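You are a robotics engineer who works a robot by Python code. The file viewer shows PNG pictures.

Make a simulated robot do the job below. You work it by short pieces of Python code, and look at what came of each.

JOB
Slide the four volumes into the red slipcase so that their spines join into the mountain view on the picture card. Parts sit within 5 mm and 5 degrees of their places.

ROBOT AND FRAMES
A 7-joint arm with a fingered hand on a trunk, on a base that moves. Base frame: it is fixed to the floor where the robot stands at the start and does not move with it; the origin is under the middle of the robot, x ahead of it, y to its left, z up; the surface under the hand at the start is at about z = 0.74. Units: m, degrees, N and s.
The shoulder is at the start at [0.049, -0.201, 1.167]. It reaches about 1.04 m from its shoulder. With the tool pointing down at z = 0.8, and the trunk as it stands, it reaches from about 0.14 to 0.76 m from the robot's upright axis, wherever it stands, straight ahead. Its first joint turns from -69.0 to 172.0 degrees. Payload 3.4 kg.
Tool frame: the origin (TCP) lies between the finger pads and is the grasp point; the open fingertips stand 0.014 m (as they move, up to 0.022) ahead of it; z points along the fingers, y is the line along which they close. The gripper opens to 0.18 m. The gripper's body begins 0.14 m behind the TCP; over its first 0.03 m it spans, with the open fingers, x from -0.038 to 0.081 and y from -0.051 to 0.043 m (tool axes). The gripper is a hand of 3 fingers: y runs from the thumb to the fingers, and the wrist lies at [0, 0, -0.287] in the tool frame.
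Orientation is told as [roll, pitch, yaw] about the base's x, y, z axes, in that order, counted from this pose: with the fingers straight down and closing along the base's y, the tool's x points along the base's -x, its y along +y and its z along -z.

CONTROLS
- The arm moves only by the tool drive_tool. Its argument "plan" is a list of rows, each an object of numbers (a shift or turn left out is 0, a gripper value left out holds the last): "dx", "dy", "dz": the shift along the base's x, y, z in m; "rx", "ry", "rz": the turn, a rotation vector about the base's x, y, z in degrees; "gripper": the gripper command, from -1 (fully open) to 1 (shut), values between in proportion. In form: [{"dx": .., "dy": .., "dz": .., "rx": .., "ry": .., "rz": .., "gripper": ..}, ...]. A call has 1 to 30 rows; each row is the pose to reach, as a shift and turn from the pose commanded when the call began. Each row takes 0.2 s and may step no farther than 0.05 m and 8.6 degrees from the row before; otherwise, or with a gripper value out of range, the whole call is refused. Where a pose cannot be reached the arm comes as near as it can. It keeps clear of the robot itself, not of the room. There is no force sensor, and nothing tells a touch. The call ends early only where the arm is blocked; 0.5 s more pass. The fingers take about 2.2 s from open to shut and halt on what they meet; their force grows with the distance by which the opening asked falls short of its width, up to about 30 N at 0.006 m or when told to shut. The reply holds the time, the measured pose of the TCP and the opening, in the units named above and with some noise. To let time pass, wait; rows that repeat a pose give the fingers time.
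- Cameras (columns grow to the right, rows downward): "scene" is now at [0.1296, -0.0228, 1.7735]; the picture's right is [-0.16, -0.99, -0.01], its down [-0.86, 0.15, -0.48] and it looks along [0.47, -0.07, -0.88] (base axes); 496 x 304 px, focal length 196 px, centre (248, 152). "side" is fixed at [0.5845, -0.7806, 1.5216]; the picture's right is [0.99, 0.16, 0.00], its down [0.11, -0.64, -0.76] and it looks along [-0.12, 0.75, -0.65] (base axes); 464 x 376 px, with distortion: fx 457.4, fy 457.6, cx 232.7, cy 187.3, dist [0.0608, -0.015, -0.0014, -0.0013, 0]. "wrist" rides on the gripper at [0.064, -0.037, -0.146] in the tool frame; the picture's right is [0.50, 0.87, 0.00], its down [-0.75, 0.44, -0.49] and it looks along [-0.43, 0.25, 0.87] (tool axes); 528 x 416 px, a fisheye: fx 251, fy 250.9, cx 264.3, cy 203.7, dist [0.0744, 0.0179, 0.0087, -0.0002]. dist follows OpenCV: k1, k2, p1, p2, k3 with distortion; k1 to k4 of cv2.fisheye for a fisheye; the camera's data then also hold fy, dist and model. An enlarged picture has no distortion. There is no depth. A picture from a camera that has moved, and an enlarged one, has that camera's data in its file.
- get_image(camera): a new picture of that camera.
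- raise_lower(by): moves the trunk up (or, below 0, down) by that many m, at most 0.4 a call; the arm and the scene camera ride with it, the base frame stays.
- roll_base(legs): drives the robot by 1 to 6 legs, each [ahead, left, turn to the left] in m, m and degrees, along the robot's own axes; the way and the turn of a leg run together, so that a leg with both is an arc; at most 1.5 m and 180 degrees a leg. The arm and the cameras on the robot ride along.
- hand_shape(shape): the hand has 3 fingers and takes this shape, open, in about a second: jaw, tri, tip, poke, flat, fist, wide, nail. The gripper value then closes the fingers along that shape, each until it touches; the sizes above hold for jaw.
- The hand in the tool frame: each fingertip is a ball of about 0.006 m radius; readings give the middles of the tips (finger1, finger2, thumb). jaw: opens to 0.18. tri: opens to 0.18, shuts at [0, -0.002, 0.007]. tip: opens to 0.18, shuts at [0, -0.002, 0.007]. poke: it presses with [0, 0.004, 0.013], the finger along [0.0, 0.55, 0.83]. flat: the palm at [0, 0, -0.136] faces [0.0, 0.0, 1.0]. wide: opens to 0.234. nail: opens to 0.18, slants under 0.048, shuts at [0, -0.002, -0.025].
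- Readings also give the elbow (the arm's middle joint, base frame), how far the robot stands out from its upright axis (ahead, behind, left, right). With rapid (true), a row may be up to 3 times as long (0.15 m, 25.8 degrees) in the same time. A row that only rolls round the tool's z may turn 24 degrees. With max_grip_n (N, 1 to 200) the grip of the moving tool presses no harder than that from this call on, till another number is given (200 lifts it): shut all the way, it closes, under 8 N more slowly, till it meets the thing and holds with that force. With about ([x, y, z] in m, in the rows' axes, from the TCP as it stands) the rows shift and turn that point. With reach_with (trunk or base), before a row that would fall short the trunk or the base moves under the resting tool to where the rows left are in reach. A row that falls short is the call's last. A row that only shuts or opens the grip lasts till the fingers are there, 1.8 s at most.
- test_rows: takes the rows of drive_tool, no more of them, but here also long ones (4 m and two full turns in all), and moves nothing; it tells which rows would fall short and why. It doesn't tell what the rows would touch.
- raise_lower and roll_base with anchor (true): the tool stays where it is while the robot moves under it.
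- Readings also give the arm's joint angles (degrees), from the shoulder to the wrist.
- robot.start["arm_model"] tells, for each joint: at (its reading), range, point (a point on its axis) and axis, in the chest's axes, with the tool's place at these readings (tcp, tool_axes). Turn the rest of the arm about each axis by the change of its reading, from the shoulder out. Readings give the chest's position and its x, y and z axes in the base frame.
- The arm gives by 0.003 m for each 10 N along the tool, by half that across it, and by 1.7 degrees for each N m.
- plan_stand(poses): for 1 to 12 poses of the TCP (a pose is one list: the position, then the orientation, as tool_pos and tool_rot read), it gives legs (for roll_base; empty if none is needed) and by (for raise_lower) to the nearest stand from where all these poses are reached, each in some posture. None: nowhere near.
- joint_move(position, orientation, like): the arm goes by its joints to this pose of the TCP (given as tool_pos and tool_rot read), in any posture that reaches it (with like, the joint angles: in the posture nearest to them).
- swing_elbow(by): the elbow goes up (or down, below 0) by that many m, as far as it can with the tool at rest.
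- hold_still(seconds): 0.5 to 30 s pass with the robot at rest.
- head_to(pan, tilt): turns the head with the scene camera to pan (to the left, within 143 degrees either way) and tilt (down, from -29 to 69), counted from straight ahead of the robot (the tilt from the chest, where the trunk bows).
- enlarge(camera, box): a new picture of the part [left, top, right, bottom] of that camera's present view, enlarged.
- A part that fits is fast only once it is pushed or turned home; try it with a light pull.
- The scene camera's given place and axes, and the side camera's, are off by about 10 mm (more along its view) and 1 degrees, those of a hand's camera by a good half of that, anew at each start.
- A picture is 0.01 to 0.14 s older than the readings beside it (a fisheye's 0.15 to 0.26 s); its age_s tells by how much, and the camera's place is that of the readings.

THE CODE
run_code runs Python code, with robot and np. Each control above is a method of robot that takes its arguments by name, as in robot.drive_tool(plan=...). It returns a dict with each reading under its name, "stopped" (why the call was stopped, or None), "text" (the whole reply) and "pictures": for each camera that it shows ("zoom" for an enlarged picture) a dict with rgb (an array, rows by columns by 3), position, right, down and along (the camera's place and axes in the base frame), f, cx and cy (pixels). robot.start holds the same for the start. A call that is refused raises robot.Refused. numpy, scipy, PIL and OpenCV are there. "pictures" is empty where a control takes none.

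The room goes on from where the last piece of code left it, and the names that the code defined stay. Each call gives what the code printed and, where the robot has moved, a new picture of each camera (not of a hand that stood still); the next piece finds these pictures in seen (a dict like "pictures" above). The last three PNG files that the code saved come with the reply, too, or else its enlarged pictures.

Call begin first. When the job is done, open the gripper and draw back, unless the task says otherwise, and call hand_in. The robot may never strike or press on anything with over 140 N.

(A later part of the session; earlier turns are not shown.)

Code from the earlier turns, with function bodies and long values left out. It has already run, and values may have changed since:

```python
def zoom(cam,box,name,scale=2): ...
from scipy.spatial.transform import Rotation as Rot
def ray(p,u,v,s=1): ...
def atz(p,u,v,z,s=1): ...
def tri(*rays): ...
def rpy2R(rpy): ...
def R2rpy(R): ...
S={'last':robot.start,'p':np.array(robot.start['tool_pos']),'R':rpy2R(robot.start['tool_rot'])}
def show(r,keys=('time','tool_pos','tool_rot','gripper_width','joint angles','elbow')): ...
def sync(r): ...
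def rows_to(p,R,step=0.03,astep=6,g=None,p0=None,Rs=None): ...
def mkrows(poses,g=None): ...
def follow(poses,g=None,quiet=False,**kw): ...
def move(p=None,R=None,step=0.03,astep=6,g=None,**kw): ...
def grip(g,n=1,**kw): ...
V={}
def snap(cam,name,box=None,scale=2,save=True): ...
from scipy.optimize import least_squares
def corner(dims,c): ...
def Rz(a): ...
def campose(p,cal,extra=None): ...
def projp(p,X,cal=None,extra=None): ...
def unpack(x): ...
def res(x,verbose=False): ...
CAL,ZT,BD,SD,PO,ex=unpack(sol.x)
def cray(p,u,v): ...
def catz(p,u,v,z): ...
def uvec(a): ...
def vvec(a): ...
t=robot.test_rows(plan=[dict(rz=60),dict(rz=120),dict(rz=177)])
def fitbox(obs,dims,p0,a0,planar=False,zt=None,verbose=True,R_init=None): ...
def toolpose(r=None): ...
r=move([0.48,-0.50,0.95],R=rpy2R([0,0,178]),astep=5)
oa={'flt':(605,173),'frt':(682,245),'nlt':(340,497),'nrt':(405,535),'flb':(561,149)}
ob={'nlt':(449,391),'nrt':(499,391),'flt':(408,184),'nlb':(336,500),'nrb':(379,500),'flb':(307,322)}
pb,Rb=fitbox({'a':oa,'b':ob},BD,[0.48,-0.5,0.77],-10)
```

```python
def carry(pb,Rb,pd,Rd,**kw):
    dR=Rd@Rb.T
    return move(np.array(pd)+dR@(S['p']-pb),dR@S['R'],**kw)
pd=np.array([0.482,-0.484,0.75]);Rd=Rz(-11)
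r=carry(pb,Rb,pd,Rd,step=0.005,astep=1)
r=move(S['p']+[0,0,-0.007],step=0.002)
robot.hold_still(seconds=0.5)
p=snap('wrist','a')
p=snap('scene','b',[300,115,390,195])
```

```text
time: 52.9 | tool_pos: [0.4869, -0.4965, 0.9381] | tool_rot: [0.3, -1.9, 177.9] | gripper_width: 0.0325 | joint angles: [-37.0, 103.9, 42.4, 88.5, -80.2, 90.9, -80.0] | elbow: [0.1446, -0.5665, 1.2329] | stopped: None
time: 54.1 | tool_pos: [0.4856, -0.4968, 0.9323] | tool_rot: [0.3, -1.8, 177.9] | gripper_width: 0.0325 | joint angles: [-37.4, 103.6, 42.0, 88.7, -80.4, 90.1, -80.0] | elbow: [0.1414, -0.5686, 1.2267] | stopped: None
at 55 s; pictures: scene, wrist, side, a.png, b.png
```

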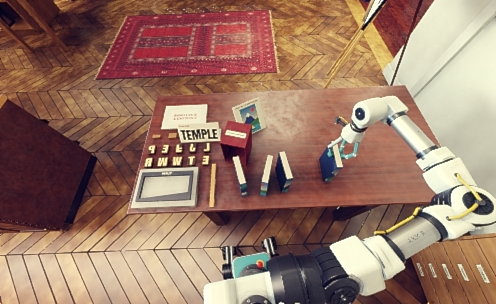

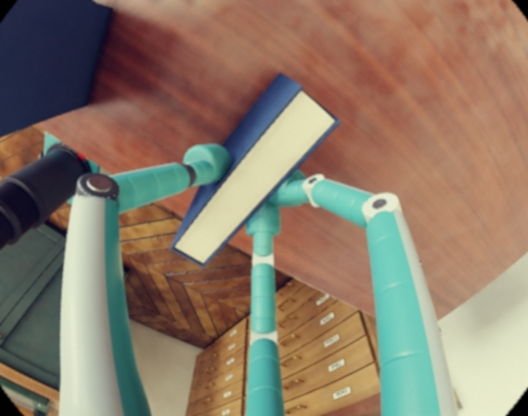

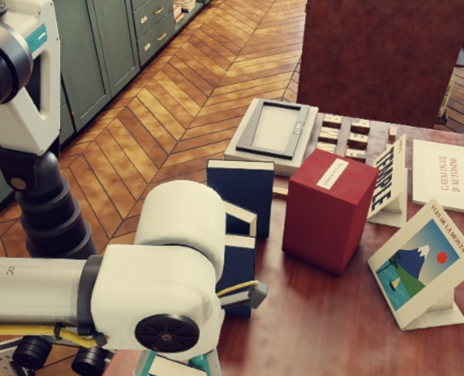

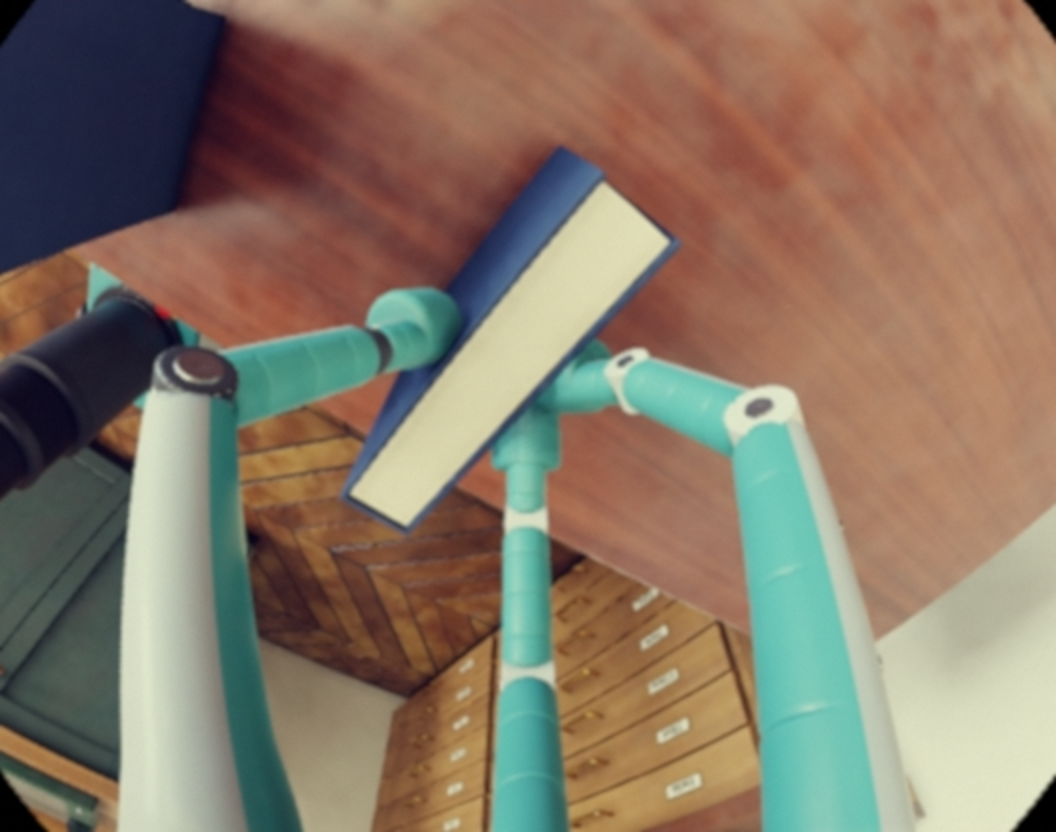

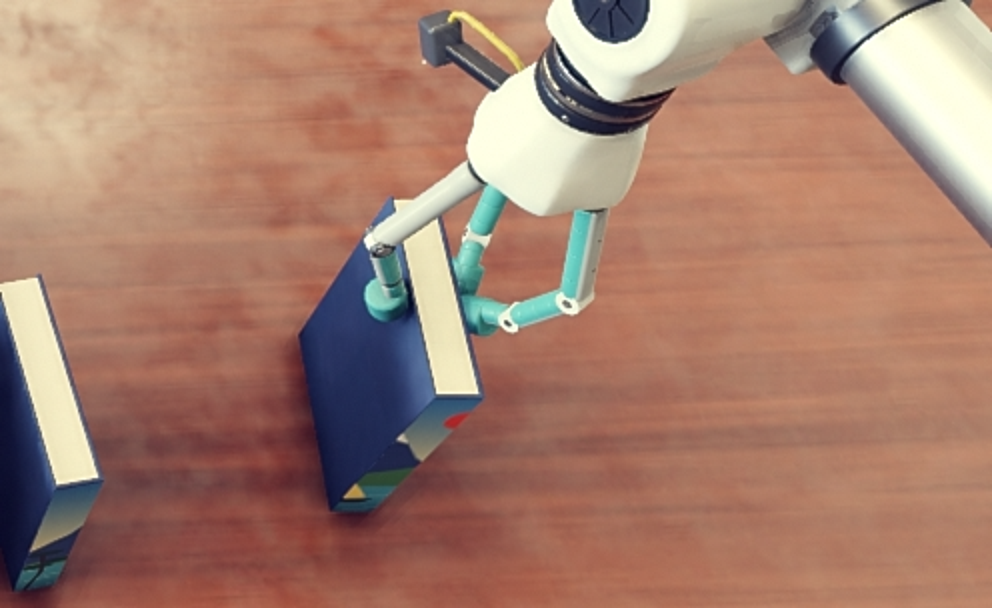

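```python
r=move(S['p']+[0,0,-0.0015],step=0.001)
for g in (0.8,0.7,0.62,0.55,0.45,0.2):
    r=grip(g)
p=snap('wrist','a')
p=snap('scene','b',[300,115,390,195])
```

```text
time: 55.3 | tool_pos: [0.4862, -0.4962, 0.9314] | tool_rot: [0.3, -1.8, 177.9] | gripper_width: 0.0325 | joint angles: [-37.5, 103.8, 42.0, 88.6, -80.3, 89.9, -80.1] | elbow: [0.1438, -0.569, 1.2312] | stopped: None
grip 0.0325 [[-0.0004, 0.005, 0.0048], [-0.0095, 0.0049, 0.0033], [-0.0007, -0.0307, 0.0058]] None
grip 0.0325 [[-0.0004, 0.005, 0.0048], [-0.0095, 0.0049, 0.0033], [-0.0007, -0.0307, 0.0058]] None
grip 0.0356 [[0.0003, 0.0073, 0.0048], [-0.0101, 0.0062, 0.004], [-0.0001, -0.033, 0.0068]] None
grip 0.0403 [[0.0026, 0.0073, 0.0046], [-0.0125, 0.0058, 0.0029], [0.0, -0.0348, 0.0072]] None
grip 0.0533 [[0.0273, 0.0161, 0.0064], [-0.0274, 0.0159, 0.007], [0.0003, -0.0338, 0.0072]] None
grip 0.0719 [[0.0362, 0.021, 0.0062], [-0.0359, 0.0208, 0.0074], [0.0005, -0.0432, 0.0064]] None
at 60 s; pictures: scene, wrist, side, a.png, b.png
```

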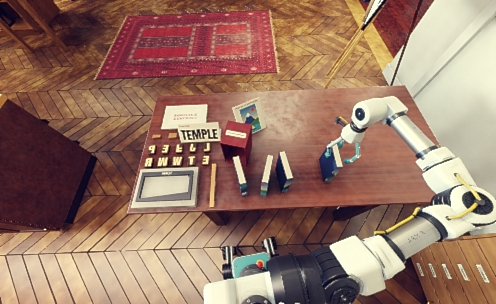

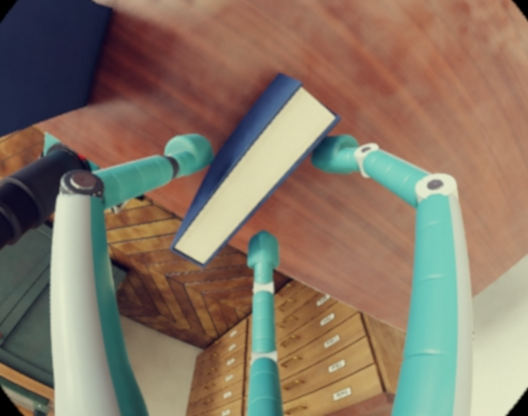

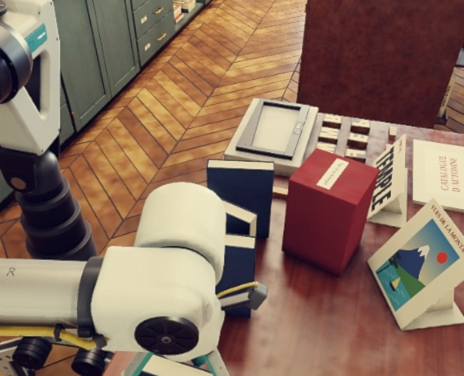

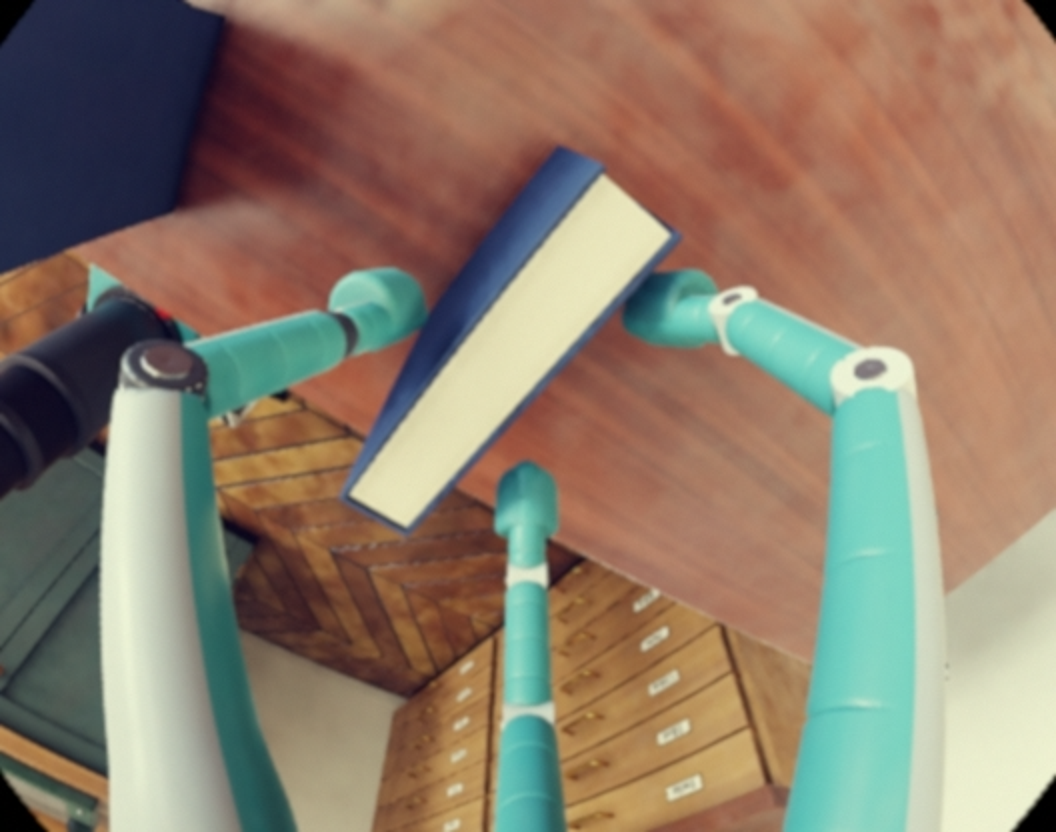

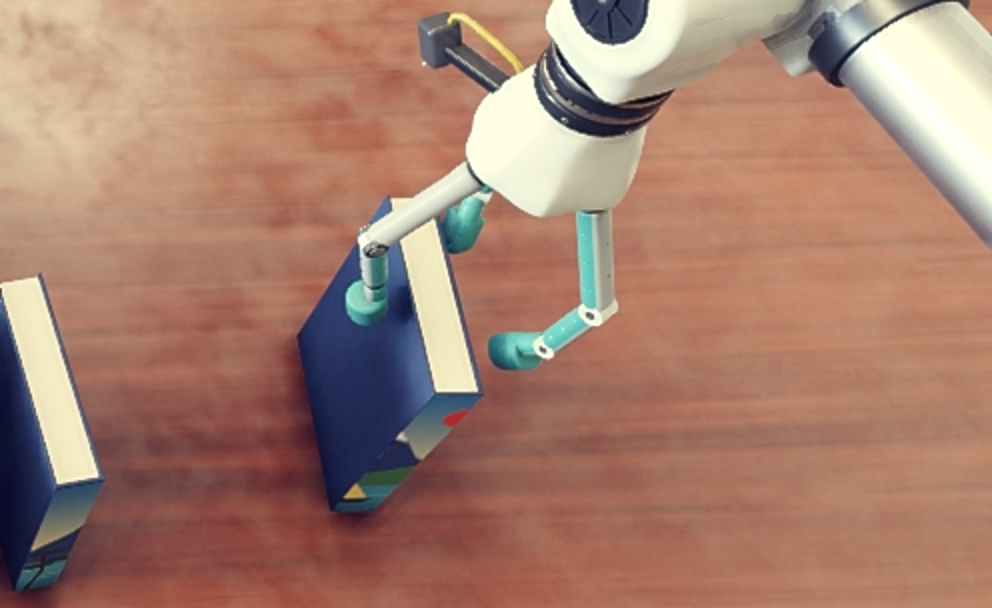

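```python
oa={'flt':(605,167),'frt':(682,238),'nlt':(340,497),'nrt':(409,534),'flb':(559,145)}
ob={'nlt':(433,394),'nrt':(483,394),'flt':(389,196),'nlb':(330,511),'nrb':(372,513),'flb':(298,338)}
pb,Rb=fitbox({'a':oa,'b':ob},BD,[0.48,-0.5,0.77],-10)
pb,Rb=fitbox({'a':oa,'b':ob},BD,[0.48,-0.5,0.77],-10,planar=True)
aD=Rot.from_matrix(Rb).as_euler('xyz',degrees=True)[2]
PO['D']=np.array([pb[0],pb[1],aD])
def servo(p,R,n=2,tol=0.0007,**kw):
    "move, then trim the command till the reading equals p,R"
    p=np.array(p,float)
    off=S.get('off',np.zeros(3))
    r=move(p+off,R,quiet=True,**kw)
    for i in range(n):
        rs=[r]+[robot.hold_still(seconds=0.5) for _ in range(2)]
        e=p-np.mean([x['tool_pos'] for x in rs[1:]],0);r=rs[-1];S['last']=r
        if np.abs(e).max()<tol: break
        r=move(S['p']+e,S['R'],quiet=True);S['off']=S['p']-p
    show(r);return r
r=grip(0.1)
r=servo(np.array([pb[0],pb[1],0.915])-0.0068*vvec(aD),rpy2R([0,0,aD+180]),step=0.008,astep=3)
for g in (0.45,0.5,0.54,0.58,0.62):
    r=grip(g,n=2)
r=robot.hold_still(seconds=2);print(r['fingertips'])
```

```text
pos(bottom centre) [ 0.4819 -0.4813  0.7431] rpy [ -0.01   0.3  -10.3 ] rms 1.2 max 3.0
pos(bottom centre) [ 0.4828 -0.4811  0.7442] rpy [  0.     0.   -10.19] rms 1.45 max 2.6
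grip 0.08 [[0.0401, 0.0235, 0.0075], [-0.04, 0.023, 0.007], [-0.0004, -0.046, 0.0069]] None
time: 64.8 | tool_pos: [0.483, -0.4884, 0.9147] | tool_rot: [-0.3, 0.0, 169.8] | gripper_width: 0.0801 | joint angles: [-37.2, 101.7, 40.8, 91.7, -81.6, 87.0, -70.5] | elbow: [0.1302, -0.5726, 1.2204] | stopped: None
grip 0.0498 [[0.0267, 0.0165, 0.0063], [-0.0274, 0.0163, 0.0071], [-0.0003, -0.0308, 0.0072]] None
grip 0.046 [[0.025, 0.0147, 0.0077], [-0.0261, 0.0149, 0.0086], [0.0001, -0.0294, 0.0069]] None
grip 0.0405 [[0.022, 0.0129, 0.0075], [-0.0212, 0.0131, 0.0075], [0.0007, -0.0266, 0.0073]] None
grip 0.0405 [[0.0187, 0.0106, 0.006], [-0.018, 0.0112, 0.0064], [0.0007, -0.0266, 0.0073]] None
grip 0.0373 [[0.007, 0.0093, 0.0033], [-0.0068, 0.0094, 0.0029], [0.0, -0.0277, 0.0062]] None
[[0.0078, 0.0079, 0.0029], [-0.0068, 0.0084, 0.0028], [0.0, -0.0277, 0.0062]]
at 73 s; pictures: scene, wrist, side
```

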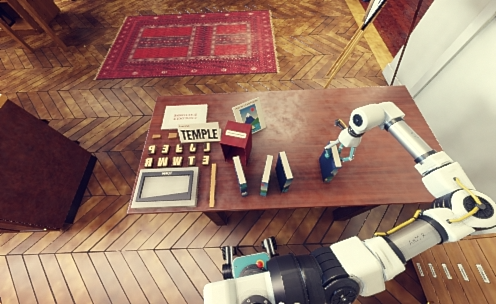

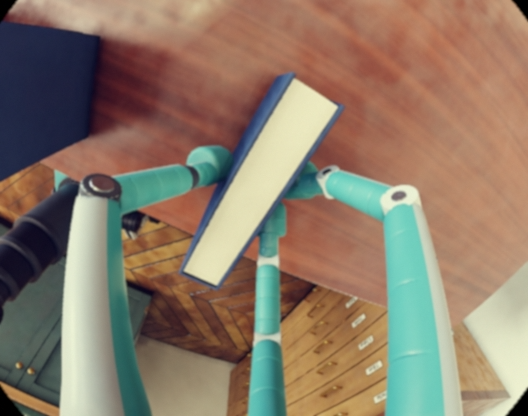

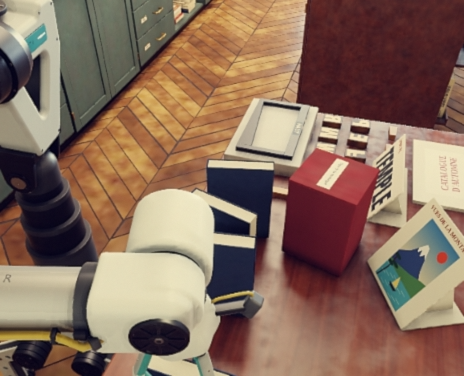

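```python
p=snap('wrist','a')
r=move(S['p']+[0,0,0.015],step=0.004);print(r['fingertips'])
r=robot.hold_still(seconds=3);show(r);print(r['fingertips'])
p=snap('wrist','b')
```

```text
time: 74.0 | tool_pos: [0.4823, -0.4874, 0.9282] | tool_rot: [-0.2, 0.0, 169.8] | gripper_width: 0.0391 | joint angles: [-35.8, 101.9, 41.1, 91.7, -81.3, 88.6, -70.4] | elbow: [0.1347, -0.5733, 1.2215] | stopped: None
[[0.0118, 0.0085, 0.0046], [-0.0109, 0.008, 0.0047], [0.0, -0.0277, 0.0062]]
time: 77.0 | tool_pos: [0.4825, -0.4875, 0.9282] | tool_rot: [-0.2, 0.0, 169.8] | gripper_width: 0.0394 | joint angles: [-35.8, 101.9, 41.1, 91.6, -81.3, 88.6, -70.4] | elbow: [0.1347, -0.5733, 1.2215] | stopped: None
[[0.0118, 0.0085, 0.0046], [-0.0113, 0.008, 0.0042], [0.0, -0.0277, 0.0062]]
at 77 s; pictures: scene, wrist, side, a.png, b.png
```

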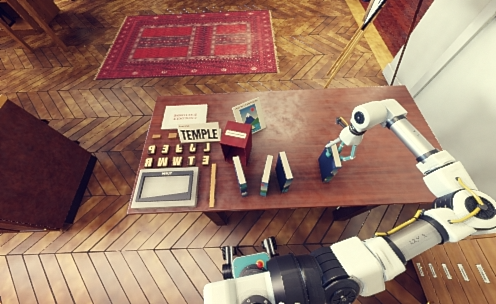

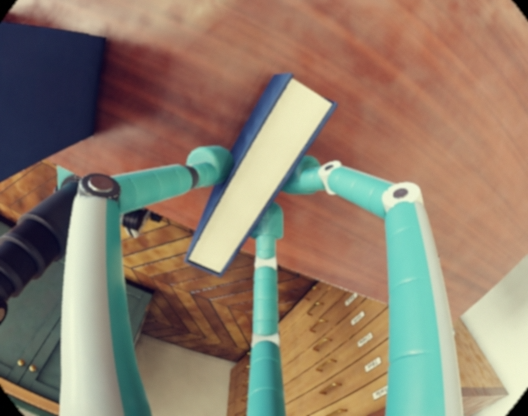

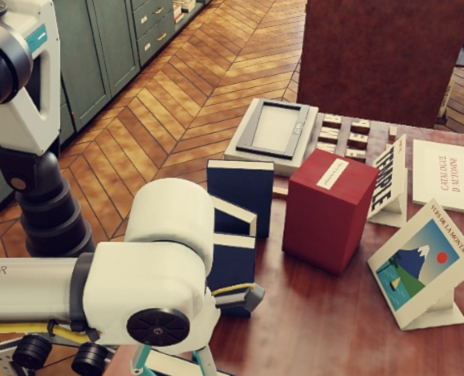

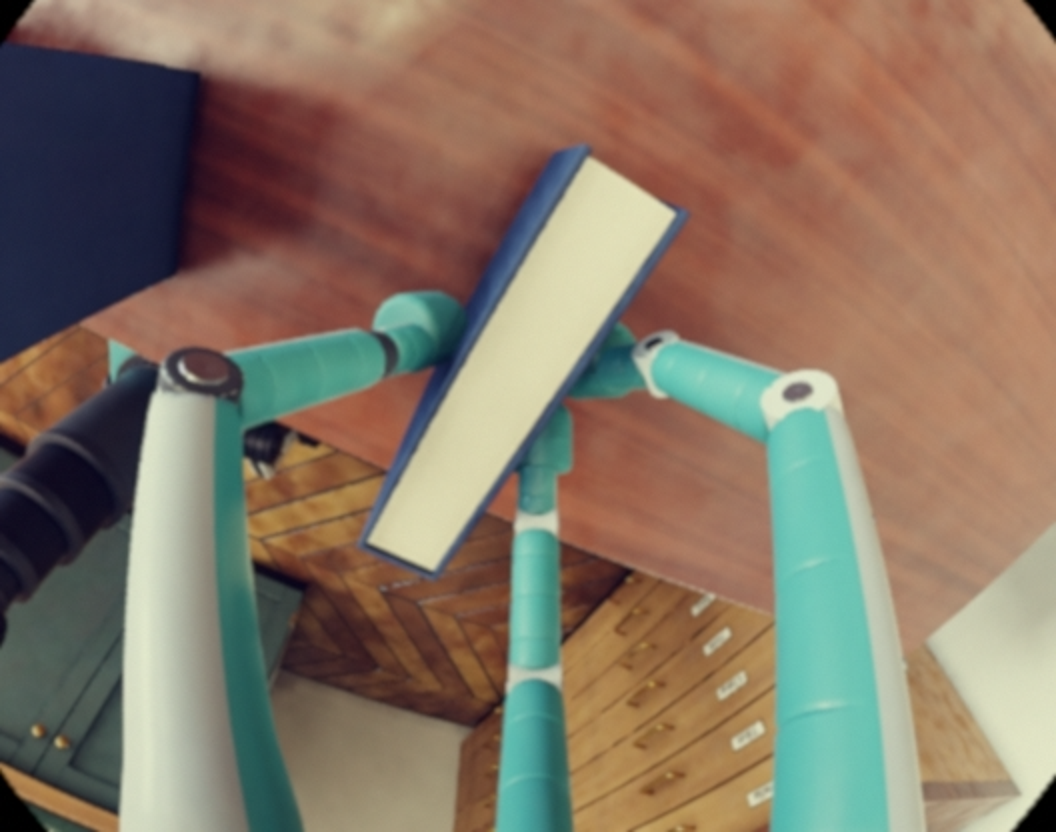

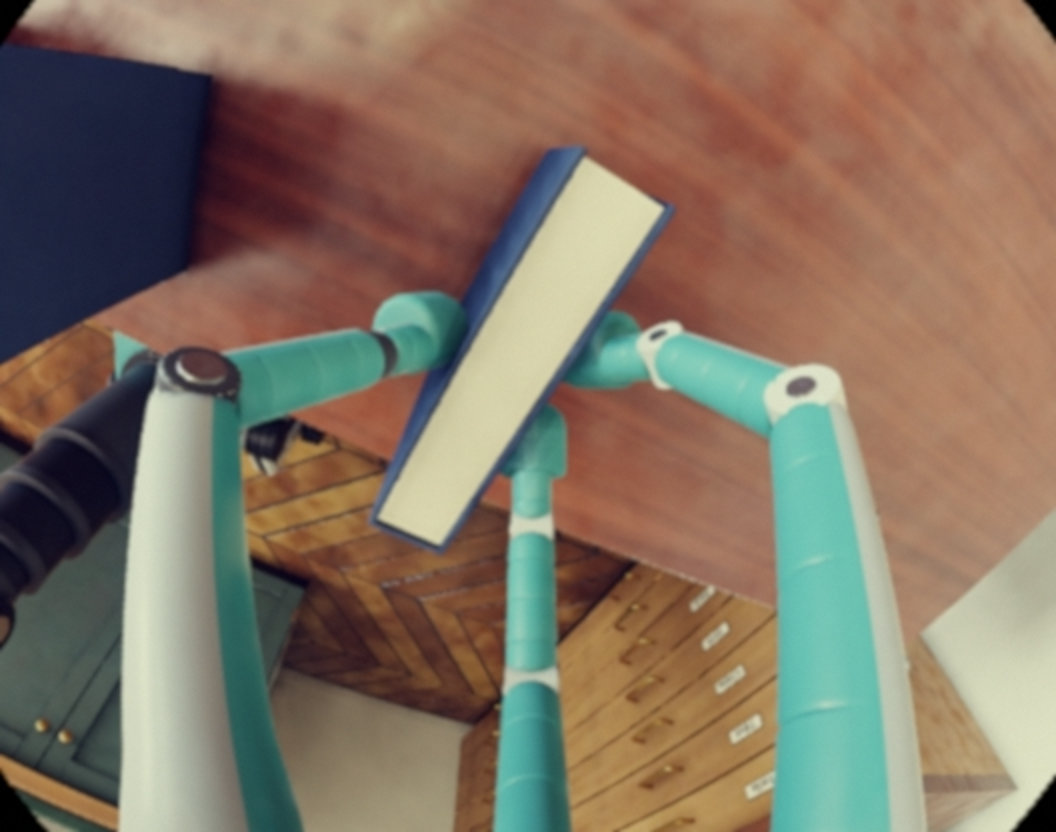

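```python
pb,Rb=fitbox({'a':dict(flt=(589,144),frt=(688,213),nlt=(361,545),nrt=(438,580),flb=(558,150))},BD,[0.48,-0.5,0.77],-10)
pb,Rb=fitbox({'b':dict(flt=(585,146),frt=(675,207),nlt=(371,521),nrt=(444,553),flb=(547,149))},BD,[0.48,-0.5,0.77],-10)
print(S['last']['text'])
```

```text
pos(bottom centre) [ 0.483  -0.4826  0.7464] rpy [-1.63 -0.4  -9.96] rms 1.14 max 2.7
pos(bottom centre) [ 0.4834 -0.4765  0.7445] rpy [  0.2    0.36 -10.09] rms 0.63 max 1.1
time: 74.0
tool_pos: [0.4823, -0.4874, 0.9282]
tool_rot: [-0.2, 0.0, 169.8]
gripper_width: 0.0391
shape: jaw
fingertips: [[0.0118, 0.0085, 0.0046], [-0.0109, 0.008, 0.0047], [0.0, -0.0277, 0.0062]]
joint angles: [-35.8, 101.9, 41.1, 91.7, -81.3, 88.6, -70.4]
elbow: [0.1347, -0.5733, 1.2215]
joints allow a turn about the tool's z of: [240.0, -100.0]
trunk travel left (down, up): [-0.275, 0.267]
robot x, y, heading: [-0.0052, 0.0008, 0.3]
stands out: [0.575, 0.255, 0.237, 0.647]
chest position: [0.0333, -0.0076, 1.1648]
chest axes: [[0.9948, 0.0007, -0.1022], [0.0, 1.0, 0.0069], [0.1022, -0.0069, 0.9947]]
head pan, tilt: [-9.5, 61.2]
at 77 s; pictures: none, as the robot has not moved
```

```python
r=grip(0.45);r=grip(0.1)
PO['D']=np.array([0.4834,-0.4765,-10.1]);aD=-10.1
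r=servo(np.array([0.4834,-0.4765,0.905])-0.0095*vvec(aD),rpy2R([0,0,aD+180]),step=0.008,astep=3)
r=grip(0.45)
r=grip(1,max_grip_n=200)
for i in range(4):
    r=robot.hold_still(seconds=1);print(r['gripper_width'],r['fingertips'])
p=snap('wrist','a')
r=move(S['p']+[0,0,0.015],step=0.003);print(r['fingertips'])
r=robot.hold_still(seconds=3);show(r);print(r['fingertips'])
p=snap('wrist','b')
```

```text
grip 0.0427 [[0.0156, 0.0122, 0.0048], [-0.0147, 0.0124, 0.0056], [-0.0004, -0.0287, 0.0059]] None
grip 0.0817 [[0.0408, 0.0244, 0.0064], [-0.0407, 0.0247, 0.0069], [-0.0002, -0.0469, 0.0061]] None
time: 84.5 | tool_pos: [0.482, -0.4852, 0.9058] | tool_rot: [-0.3, 0.0, 169.8] | gripper_width: 0.0819 | joint angles: [-37.4, 102.0, 39.6, 92.0, -81.5, 85.4, -70.2] | elbow: [0.1355, -0.572, 1.218] | stopped: None
grip 0.0525 [[0.0301, 0.0167, 0.0076], [-0.0298, 0.0149, 0.0077], [-0.0001, -0.0325, 0.0079]] None
grip 0.037 [[0.0242, 0.0146, 0.0079], [-0.0188, 0.0125, 0.0081], [0.0002, -0.0272, 0.0083]] None
0.0337 [[0.0238, 0.0134, 0.0078], [-0.0144, 0.0115, 0.0083], [-0.0003, -0.028, 0.0075]]
0.0324 [[0.0238, 0.0134, 0.0078], [-0.0079, 0.0089, 0.0088], [0.0, -0.0294, 0.0077]]
0.0301 [[0.0088, 0.009, 0.0028], [0.0024, 0.0093, 0.0057], [0.0006, -0.027, 0.0058]]
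0.0304 [[0.0095, 0.0083, 0.0033], [0.0024, 0.0093, 0.0057], [0.0006, -0.027, 0.0058]]
time: 93.0 | tool_pos: [0.4836, -0.4887, 0.9199] | tool_rot: [-0.2, 0.0, 169.8] | gripper_width: 0.0305 | joint angles: [-35.8, 102.1, 39.8, 91.8, -81.2, 87.3, -70.2] | elbow: [0.1374, -0.573, 1.2256] | stopped: None
[[0.0068, 0.0081, 0.0034], [0.0009, 0.0079, 0.006], [-0.0004, -0.0286, 0.0062]]
time: 96.0 | tool_pos: [0.4836, -0.4887, 0.9198] | tool_rot: [-0.2, 0.0, 169.8] | gripper_width: 0.0303 | joint angles: [-35.8, 102.1, 39.8, 91.8, -81.2, 87.3, -70.2] | elbow: [0.1374, -0.573, 1.2256] | stopped: None
[[0.004, 0.0085, 0.0019], [-0.0017, 0.0073, 0.0069], [-0.0004, -0.0288, 0.0067]]
at 96 s; pictures: scene, wrist, side, a.png, b.png
```

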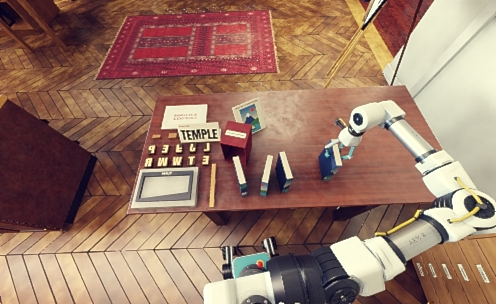

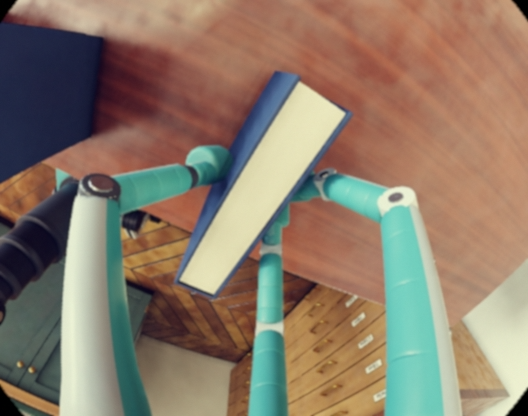

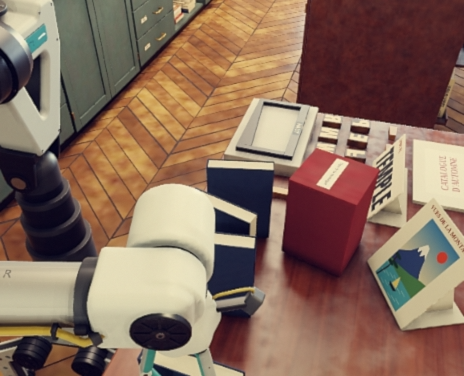

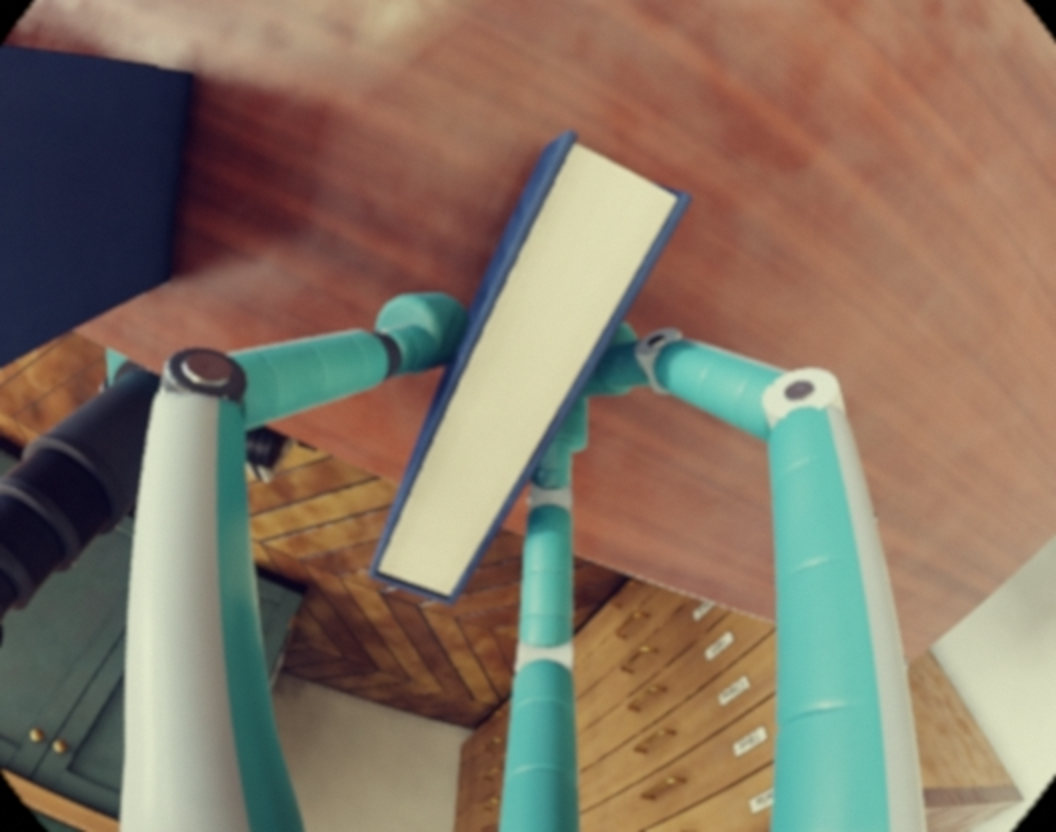

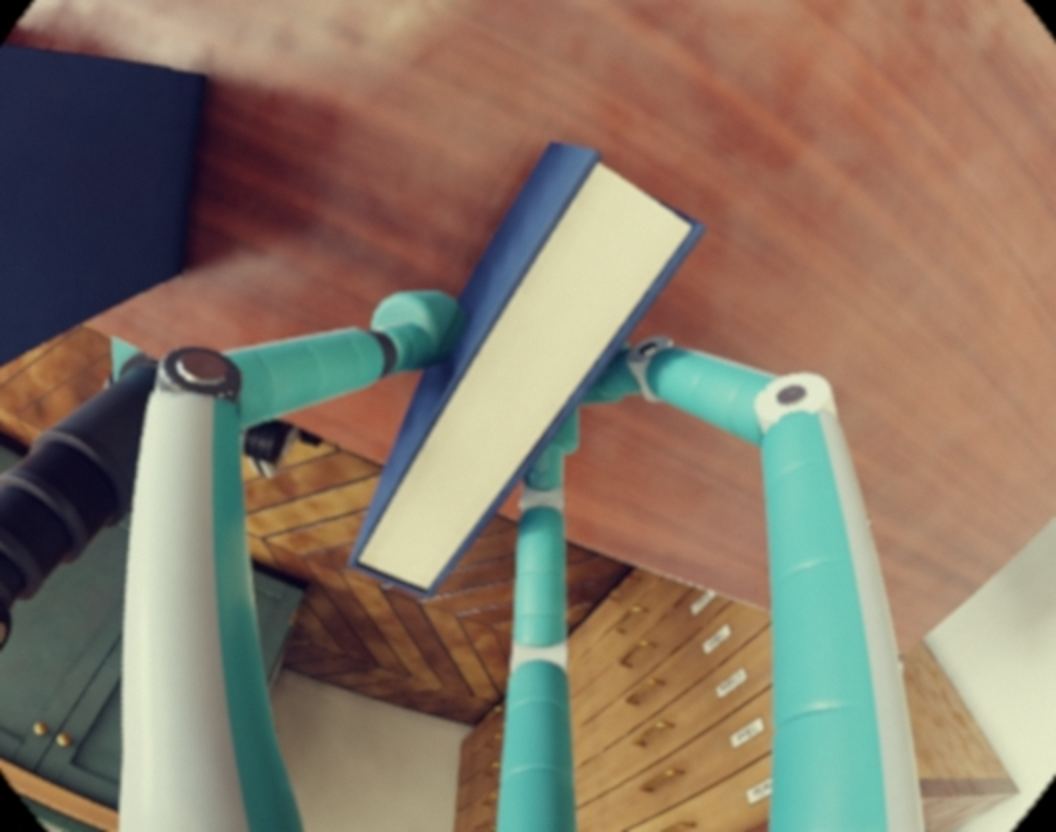

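```python
pb,Rb=fitbox({'a':dict(flt=(573,129),frt=(692,197),nlt=(371,573),nrt=(456,605),flb=(548,148))},BD,[0.48,-0.5,0.77],-10)
pb,Rb=fitbox({'b':dict(flt=(598,150),frt=(706,228),nlt=(350,566),nrt=(432,598),flb=(551,142))},BD,[0.48,-0.5,0.77],-10)
for i in range(5):
    r=robot.hold_still(seconds=2);print(r['gripper_width'],r['fingertips'])
p=snap('wrist','c')
```

```text
pos(bottom centre) [ 0.4851 -0.4791  0.7441] rpy [-1.18  0.33 -5.31] rms 1.25 max 2.1
pos(bottom centre) [ 0.4893 -0.474   0.7598] rpy [  0.68  -1.17 -10.85] rms 0.78 max 1.6
0.0304 [[0.0017, 0.0083, 0.0021], [-0.0032, 0.0052, 0.0071], [-0.0004, -0.0288, 0.0067]]
0.0308 [[0.0021, 0.0074, 0.0025], [-0.0042, 0.0055, 0.0073], [0.0002, -0.0304, 0.0065]]
0.0308 [[0.0021, 0.0074, 0.0025], [-0.0042, 0.0055, 0.0073], [0.0002, -0.0304, 0.0065]]
0.0311 [[0.0017, 0.006, 0.0014], [-0.0043, 0.0047, 0.0072], [0.0002, -0.0304, 0.0065]]
0.0309 [[0.0017, 0.006, 0.0014], [-0.0027, 0.0054, 0.0065], [-0.0003, -0.0311, 0.0066]]
at 106 s; pictures: scene, wrist, side, c.png
```

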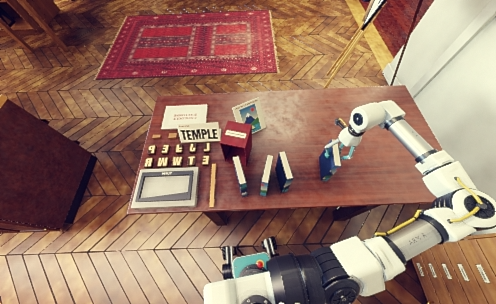

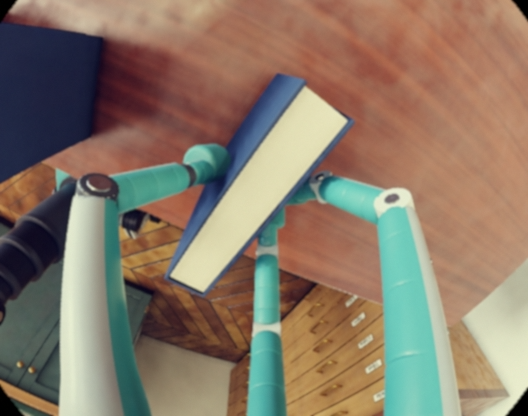

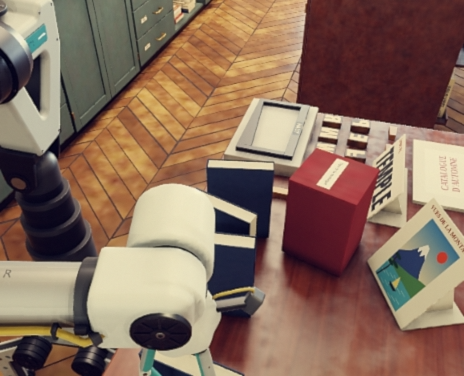

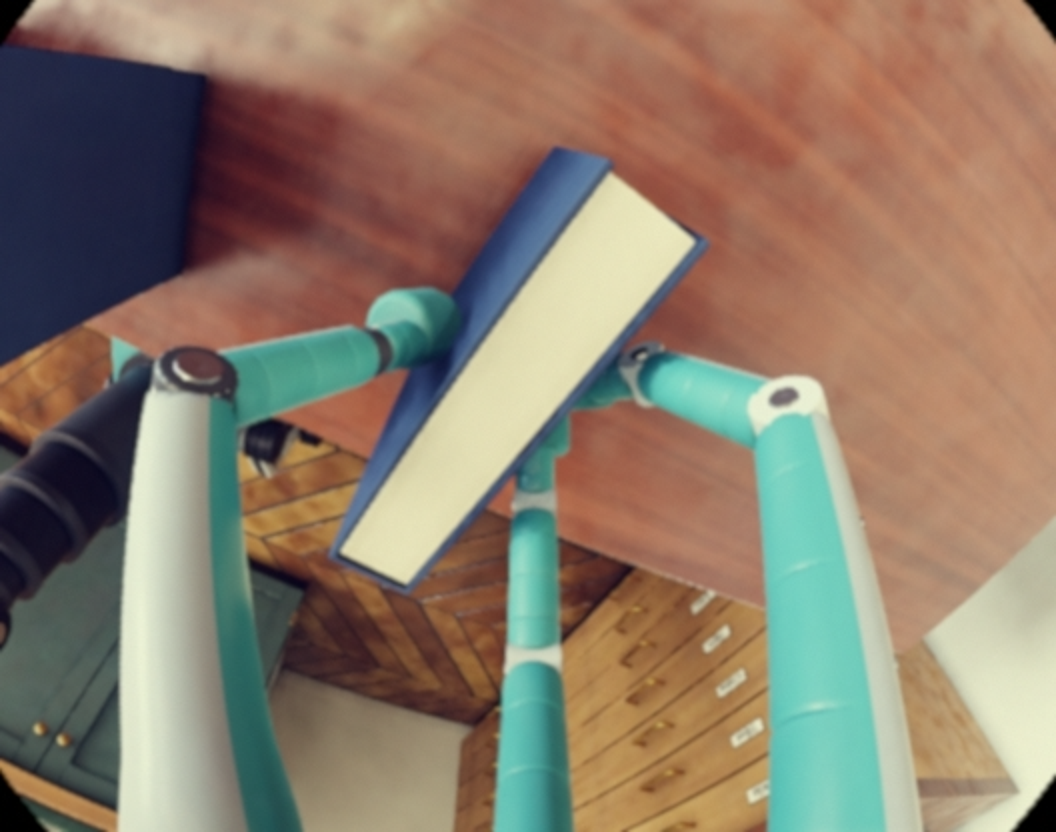

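```python
pb,Rb=fitbox({'c':dict(flt=(611,161),frt=(710,243),nlt=(331,557),nrt=(409,594),flb=(555,147))},BD,[0.48,-0.5,0.77],-10)
r=carry(pb,Rb,[0.485,-0.48,0.749],Rz(-12),step=0.004,astep=1)
r=move(S['p']+[0,0,-0.007],step=0.002)
for g in (0.7,0.55,0.45,0.3,0.0):
    r=grip(g)
p=snap('wrist','a')
p=snap('scene','b',[300,115,390,195])
```

```text
pos(bottom centre) [ 0.4874 -0.4719  0.7594] rpy [  0.69  -0.79 -15.16] rms 0.28 max 0.4
time: 107.4 | tool_pos: [0.4867, -0.4935, 0.9104] | tool_rot: [0.4, -0.8, 173.0] | gripper_width: 0.0308 | joint angles: [-37.1, 103.1, 39.0, 90.4, -81.0, 86.3, -74.3] | elbow: [0.1404, -0.5693, 1.2264] | stopped: None
time: 108.4 | tool_pos: [0.4838, -0.4934, 0.9049] | tool_rot: [0.4, -0.8, 173.0] | gripper_width: 0.0311 | joint angles: [-37.4, 103.0, 38.7, 90.6, -81.1, 85.6, -74.3] | elbow: [0.142, -0.5715, 1.2234] | stopped: None
grip 0.0313 [[0.0022, 0.0053, 0.0011], [-0.0038, 0.0047, 0.0068], [-0.0006, -0.0317, 0.0069]] None
grip 0.0359 [[0.0052, 0.008, 0.0019], [-0.008, 0.0064, 0.0071], [-0.0002, -0.0322, 0.0071]] None
grip 0.0512 [[0.0271, 0.0146, 0.0071], [-0.0263, 0.0161, 0.007], [-0.0006, -0.0324, 0.0066]] None
grip 0.0634 [[0.0312, 0.0182, 0.0071], [-0.0332, 0.0188, 0.0072], [0.0004, -0.0374, 0.0074]] None
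grip 0.0893 [[0.0442, 0.0245, 0.0072], [-0.0443, 0.0252, 0.0063], [0.0007, -0.0512, 0.0076]] None
at 114 s; pictures: scene, wrist, side, a.png, b.png
```

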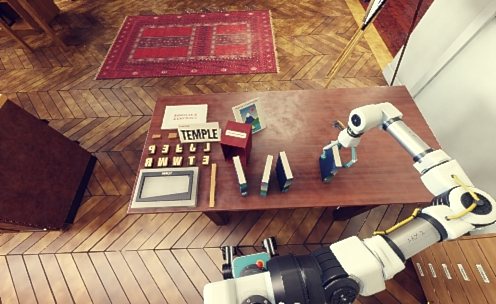

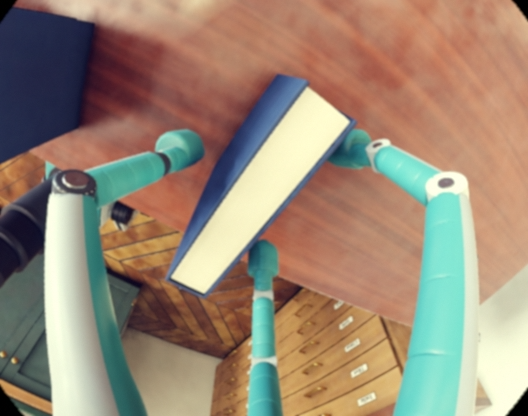

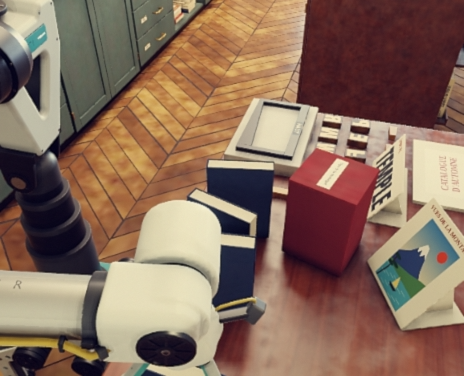

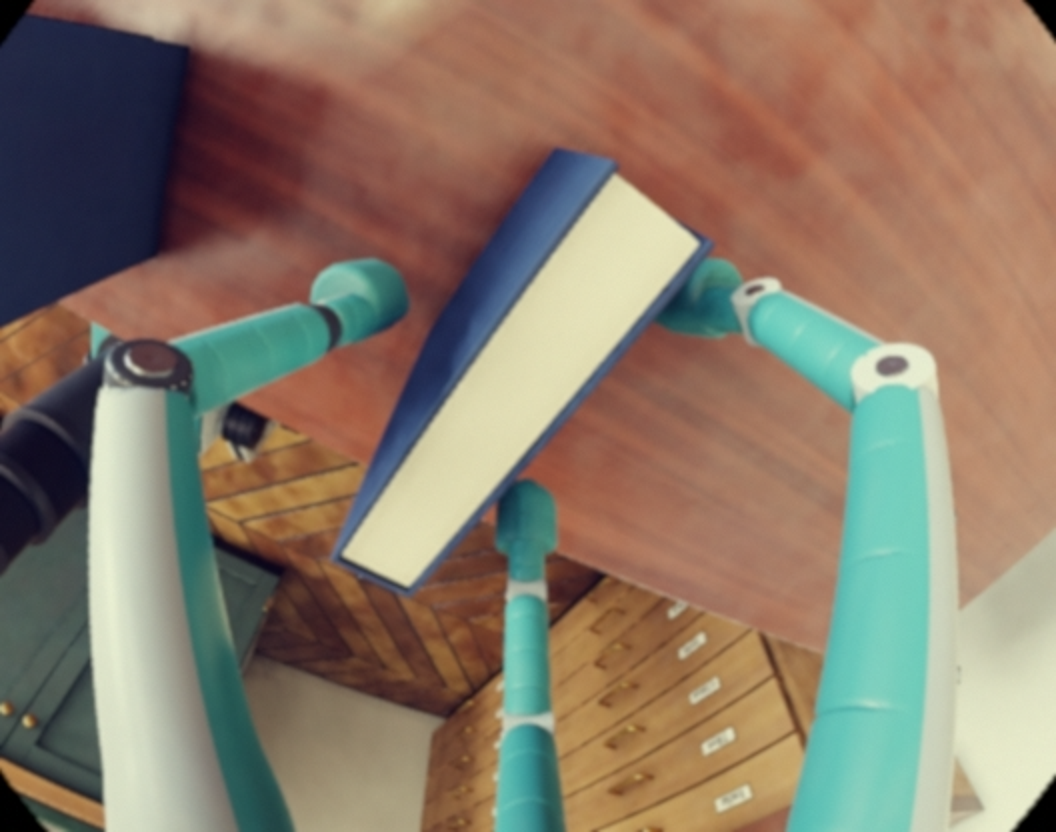

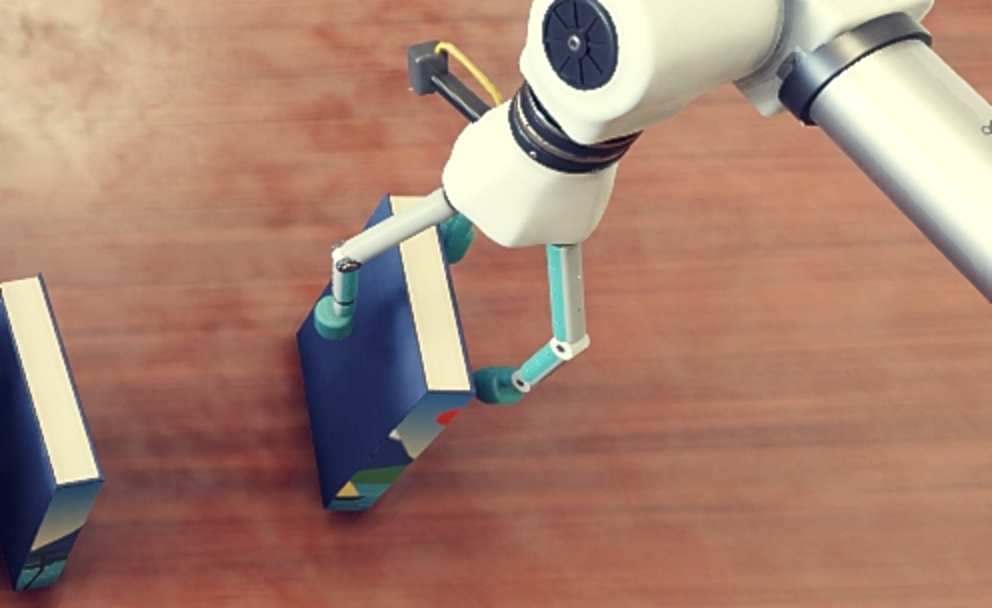

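```python
oa=dict(flt=(615,161),frt=(714,242),nlt=(332,560),nrt=(412,597),flb=(556,149))
ob={'nlt':(425,392),'nrt':(475,392),'flt':(387,194),'nlb':(325,509),'nrb':(366,511),'flb':(296,336)}
pb,Rb=fitbox({'a':oa,'b':ob},BD,[0.48,-0.5,0.77],-10,planar=True)
aD=Rot.from_matrix(Rb).as_euler('xyz',degrees=True)[2]
PO['D']=np.array([pb[0],pb[1],aD])
r=move(S['p']+[0,0,0.09],step=0.015)
r=grip(-0.7)
pt=np.array([pb[0],pb[1],1.0])-0.0117*uvec(aD)
r=move(pt,rpy2R([0,0,aD+270]))
pt[2]=0.915
r=servo(pt,S['R'],step=0.012)
p=snap('wrist','a')
p=snap('scene','b',[300,115,390,195])
```

```text
pos(bottom centre) [ 0.4842 -0.4795  0.7442] rpy [  0.     0.   -11.69] rms 0.97 max 2.1
time: 115.3 | tool_pos: [0.4844, -0.493, 0.9938] | tool_rot: [0.2, -0.8, 172.9] | gripper_width: 0.0894 | joint angles: [-34.8, 104.3, 46.4, 87.8, -79.7, 96.5, -75.0] | elbow: [0.1402, -0.5684, 1.2429] | stopped: None
grip 0.1532 [[0.0724, 0.0418, 0.0071], [-0.0725, 0.0407, 0.0086], [-0.0003, -0.0829, 0.0072]] None
time: 120.2 | tool_pos: [0.4716, -0.4756, 1.0008] | tool_rot: [-0.4, -0.1, -101.9] | gripper_width: 0.1532 | joint angles: [-30.4, 103.3, 44.9, 91.8, -79.2, 97.9, -157.0] | elbow: [0.1349, -0.5721, 1.2401] | stopped: None
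time: 125.5 | tool_pos: [0.4722, -0.4778, 0.9142] | tool_rot: [-0.4, -0.1, -101.9] | gripper_width: 0.1532 | joint angles: [-39.8, 100.6, 44.2, 94.3, -83.0, 88.2, -156.6] | elbow: [0.1318, -0.5741, 1.2174] | stopped: None
at 125 s; pictures: scene, wrist, side, a.png, b.png
```

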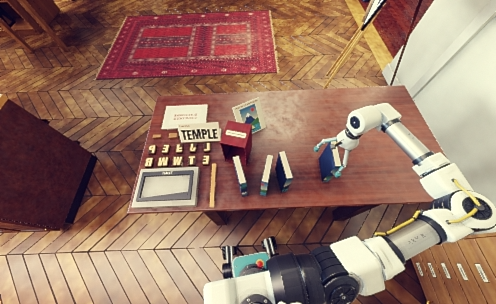

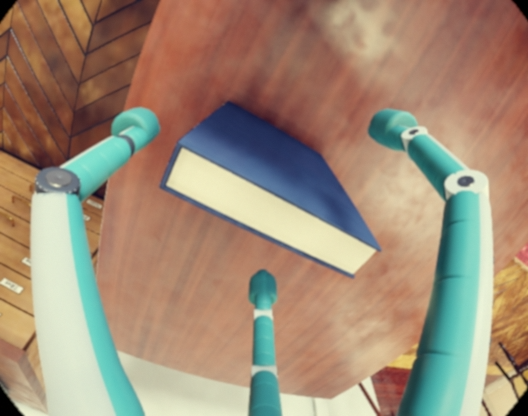

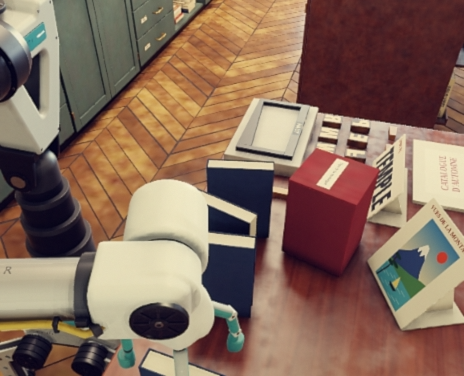

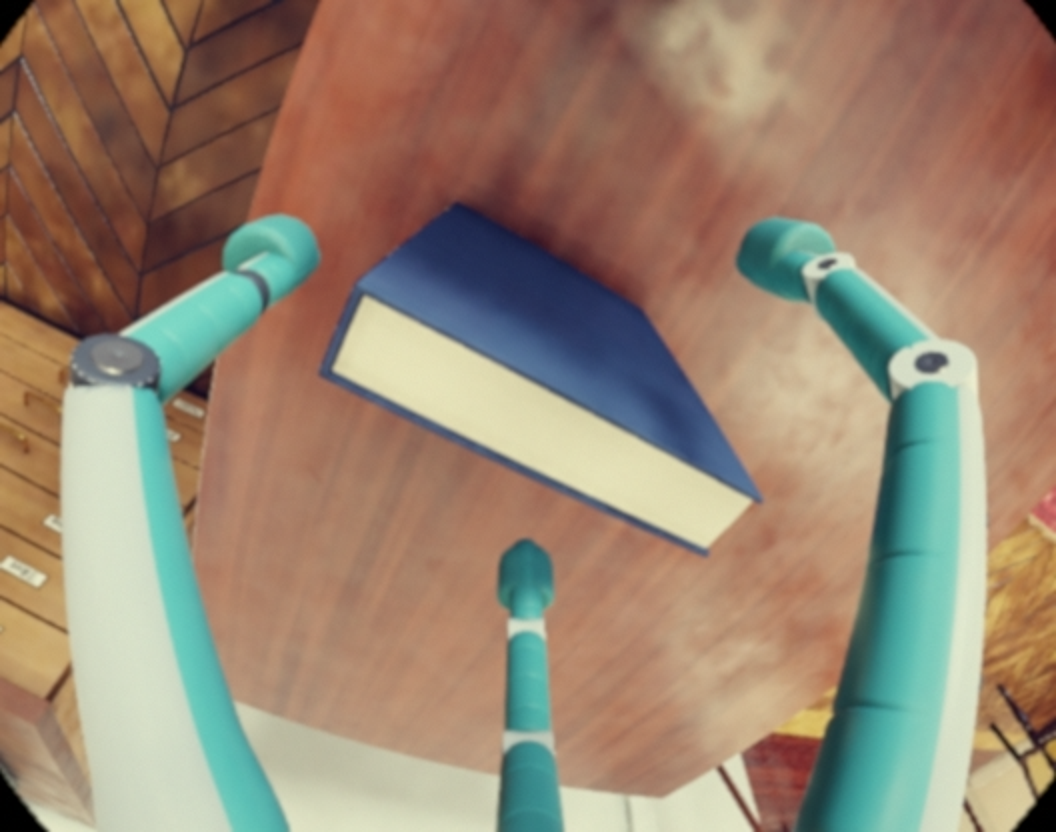

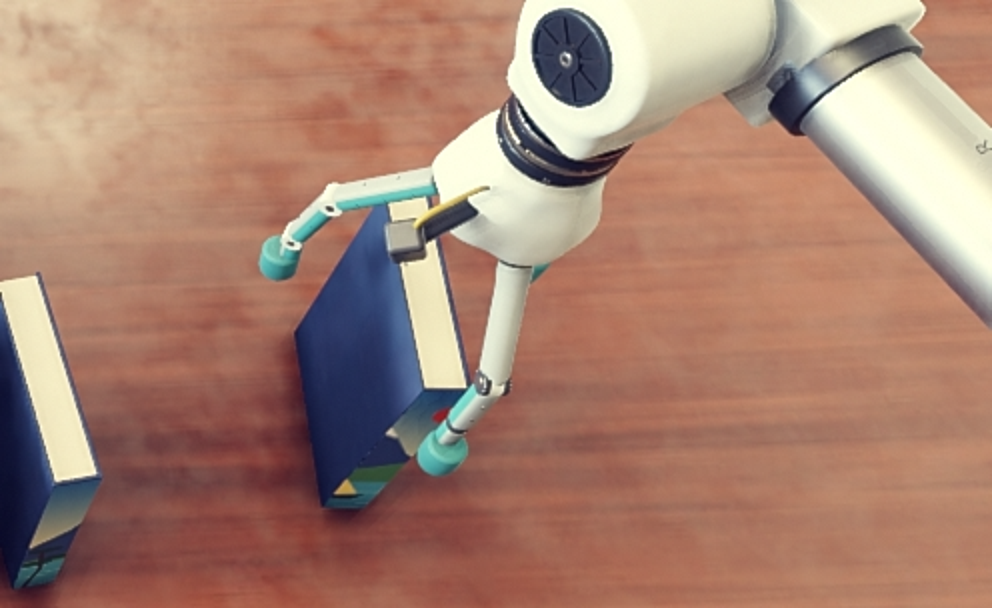

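```python
for g in (-0.4,-0.25,-0.15,-0.05):
    r=grip(g)
p=snap('wrist','c')
```

```text
grip 0.1239 [[0.0589, 0.0338, 0.0066], [-0.0595, 0.0335, 0.0074], [-0.0001, -0.0689, 0.007]] None
grip 0.1136 [[0.0538, 0.0308, 0.0073], [-0.0541, 0.0309, 0.0076], [0.0007, -0.0636, 0.0069]] None
grip 0.1052 [[0.0514, 0.0299, 0.0069], [-0.0511, 0.029, 0.0068], [0.0001, -0.0589, 0.0072]] None
grip 0.0937 [[0.0457, 0.0264, 0.0072], [-0.0461, 0.0274, 0.0073], [0.0001, -0.0535, 0.0067]] None
at 130 s; pictures: scene, wrist, side, c.png
```

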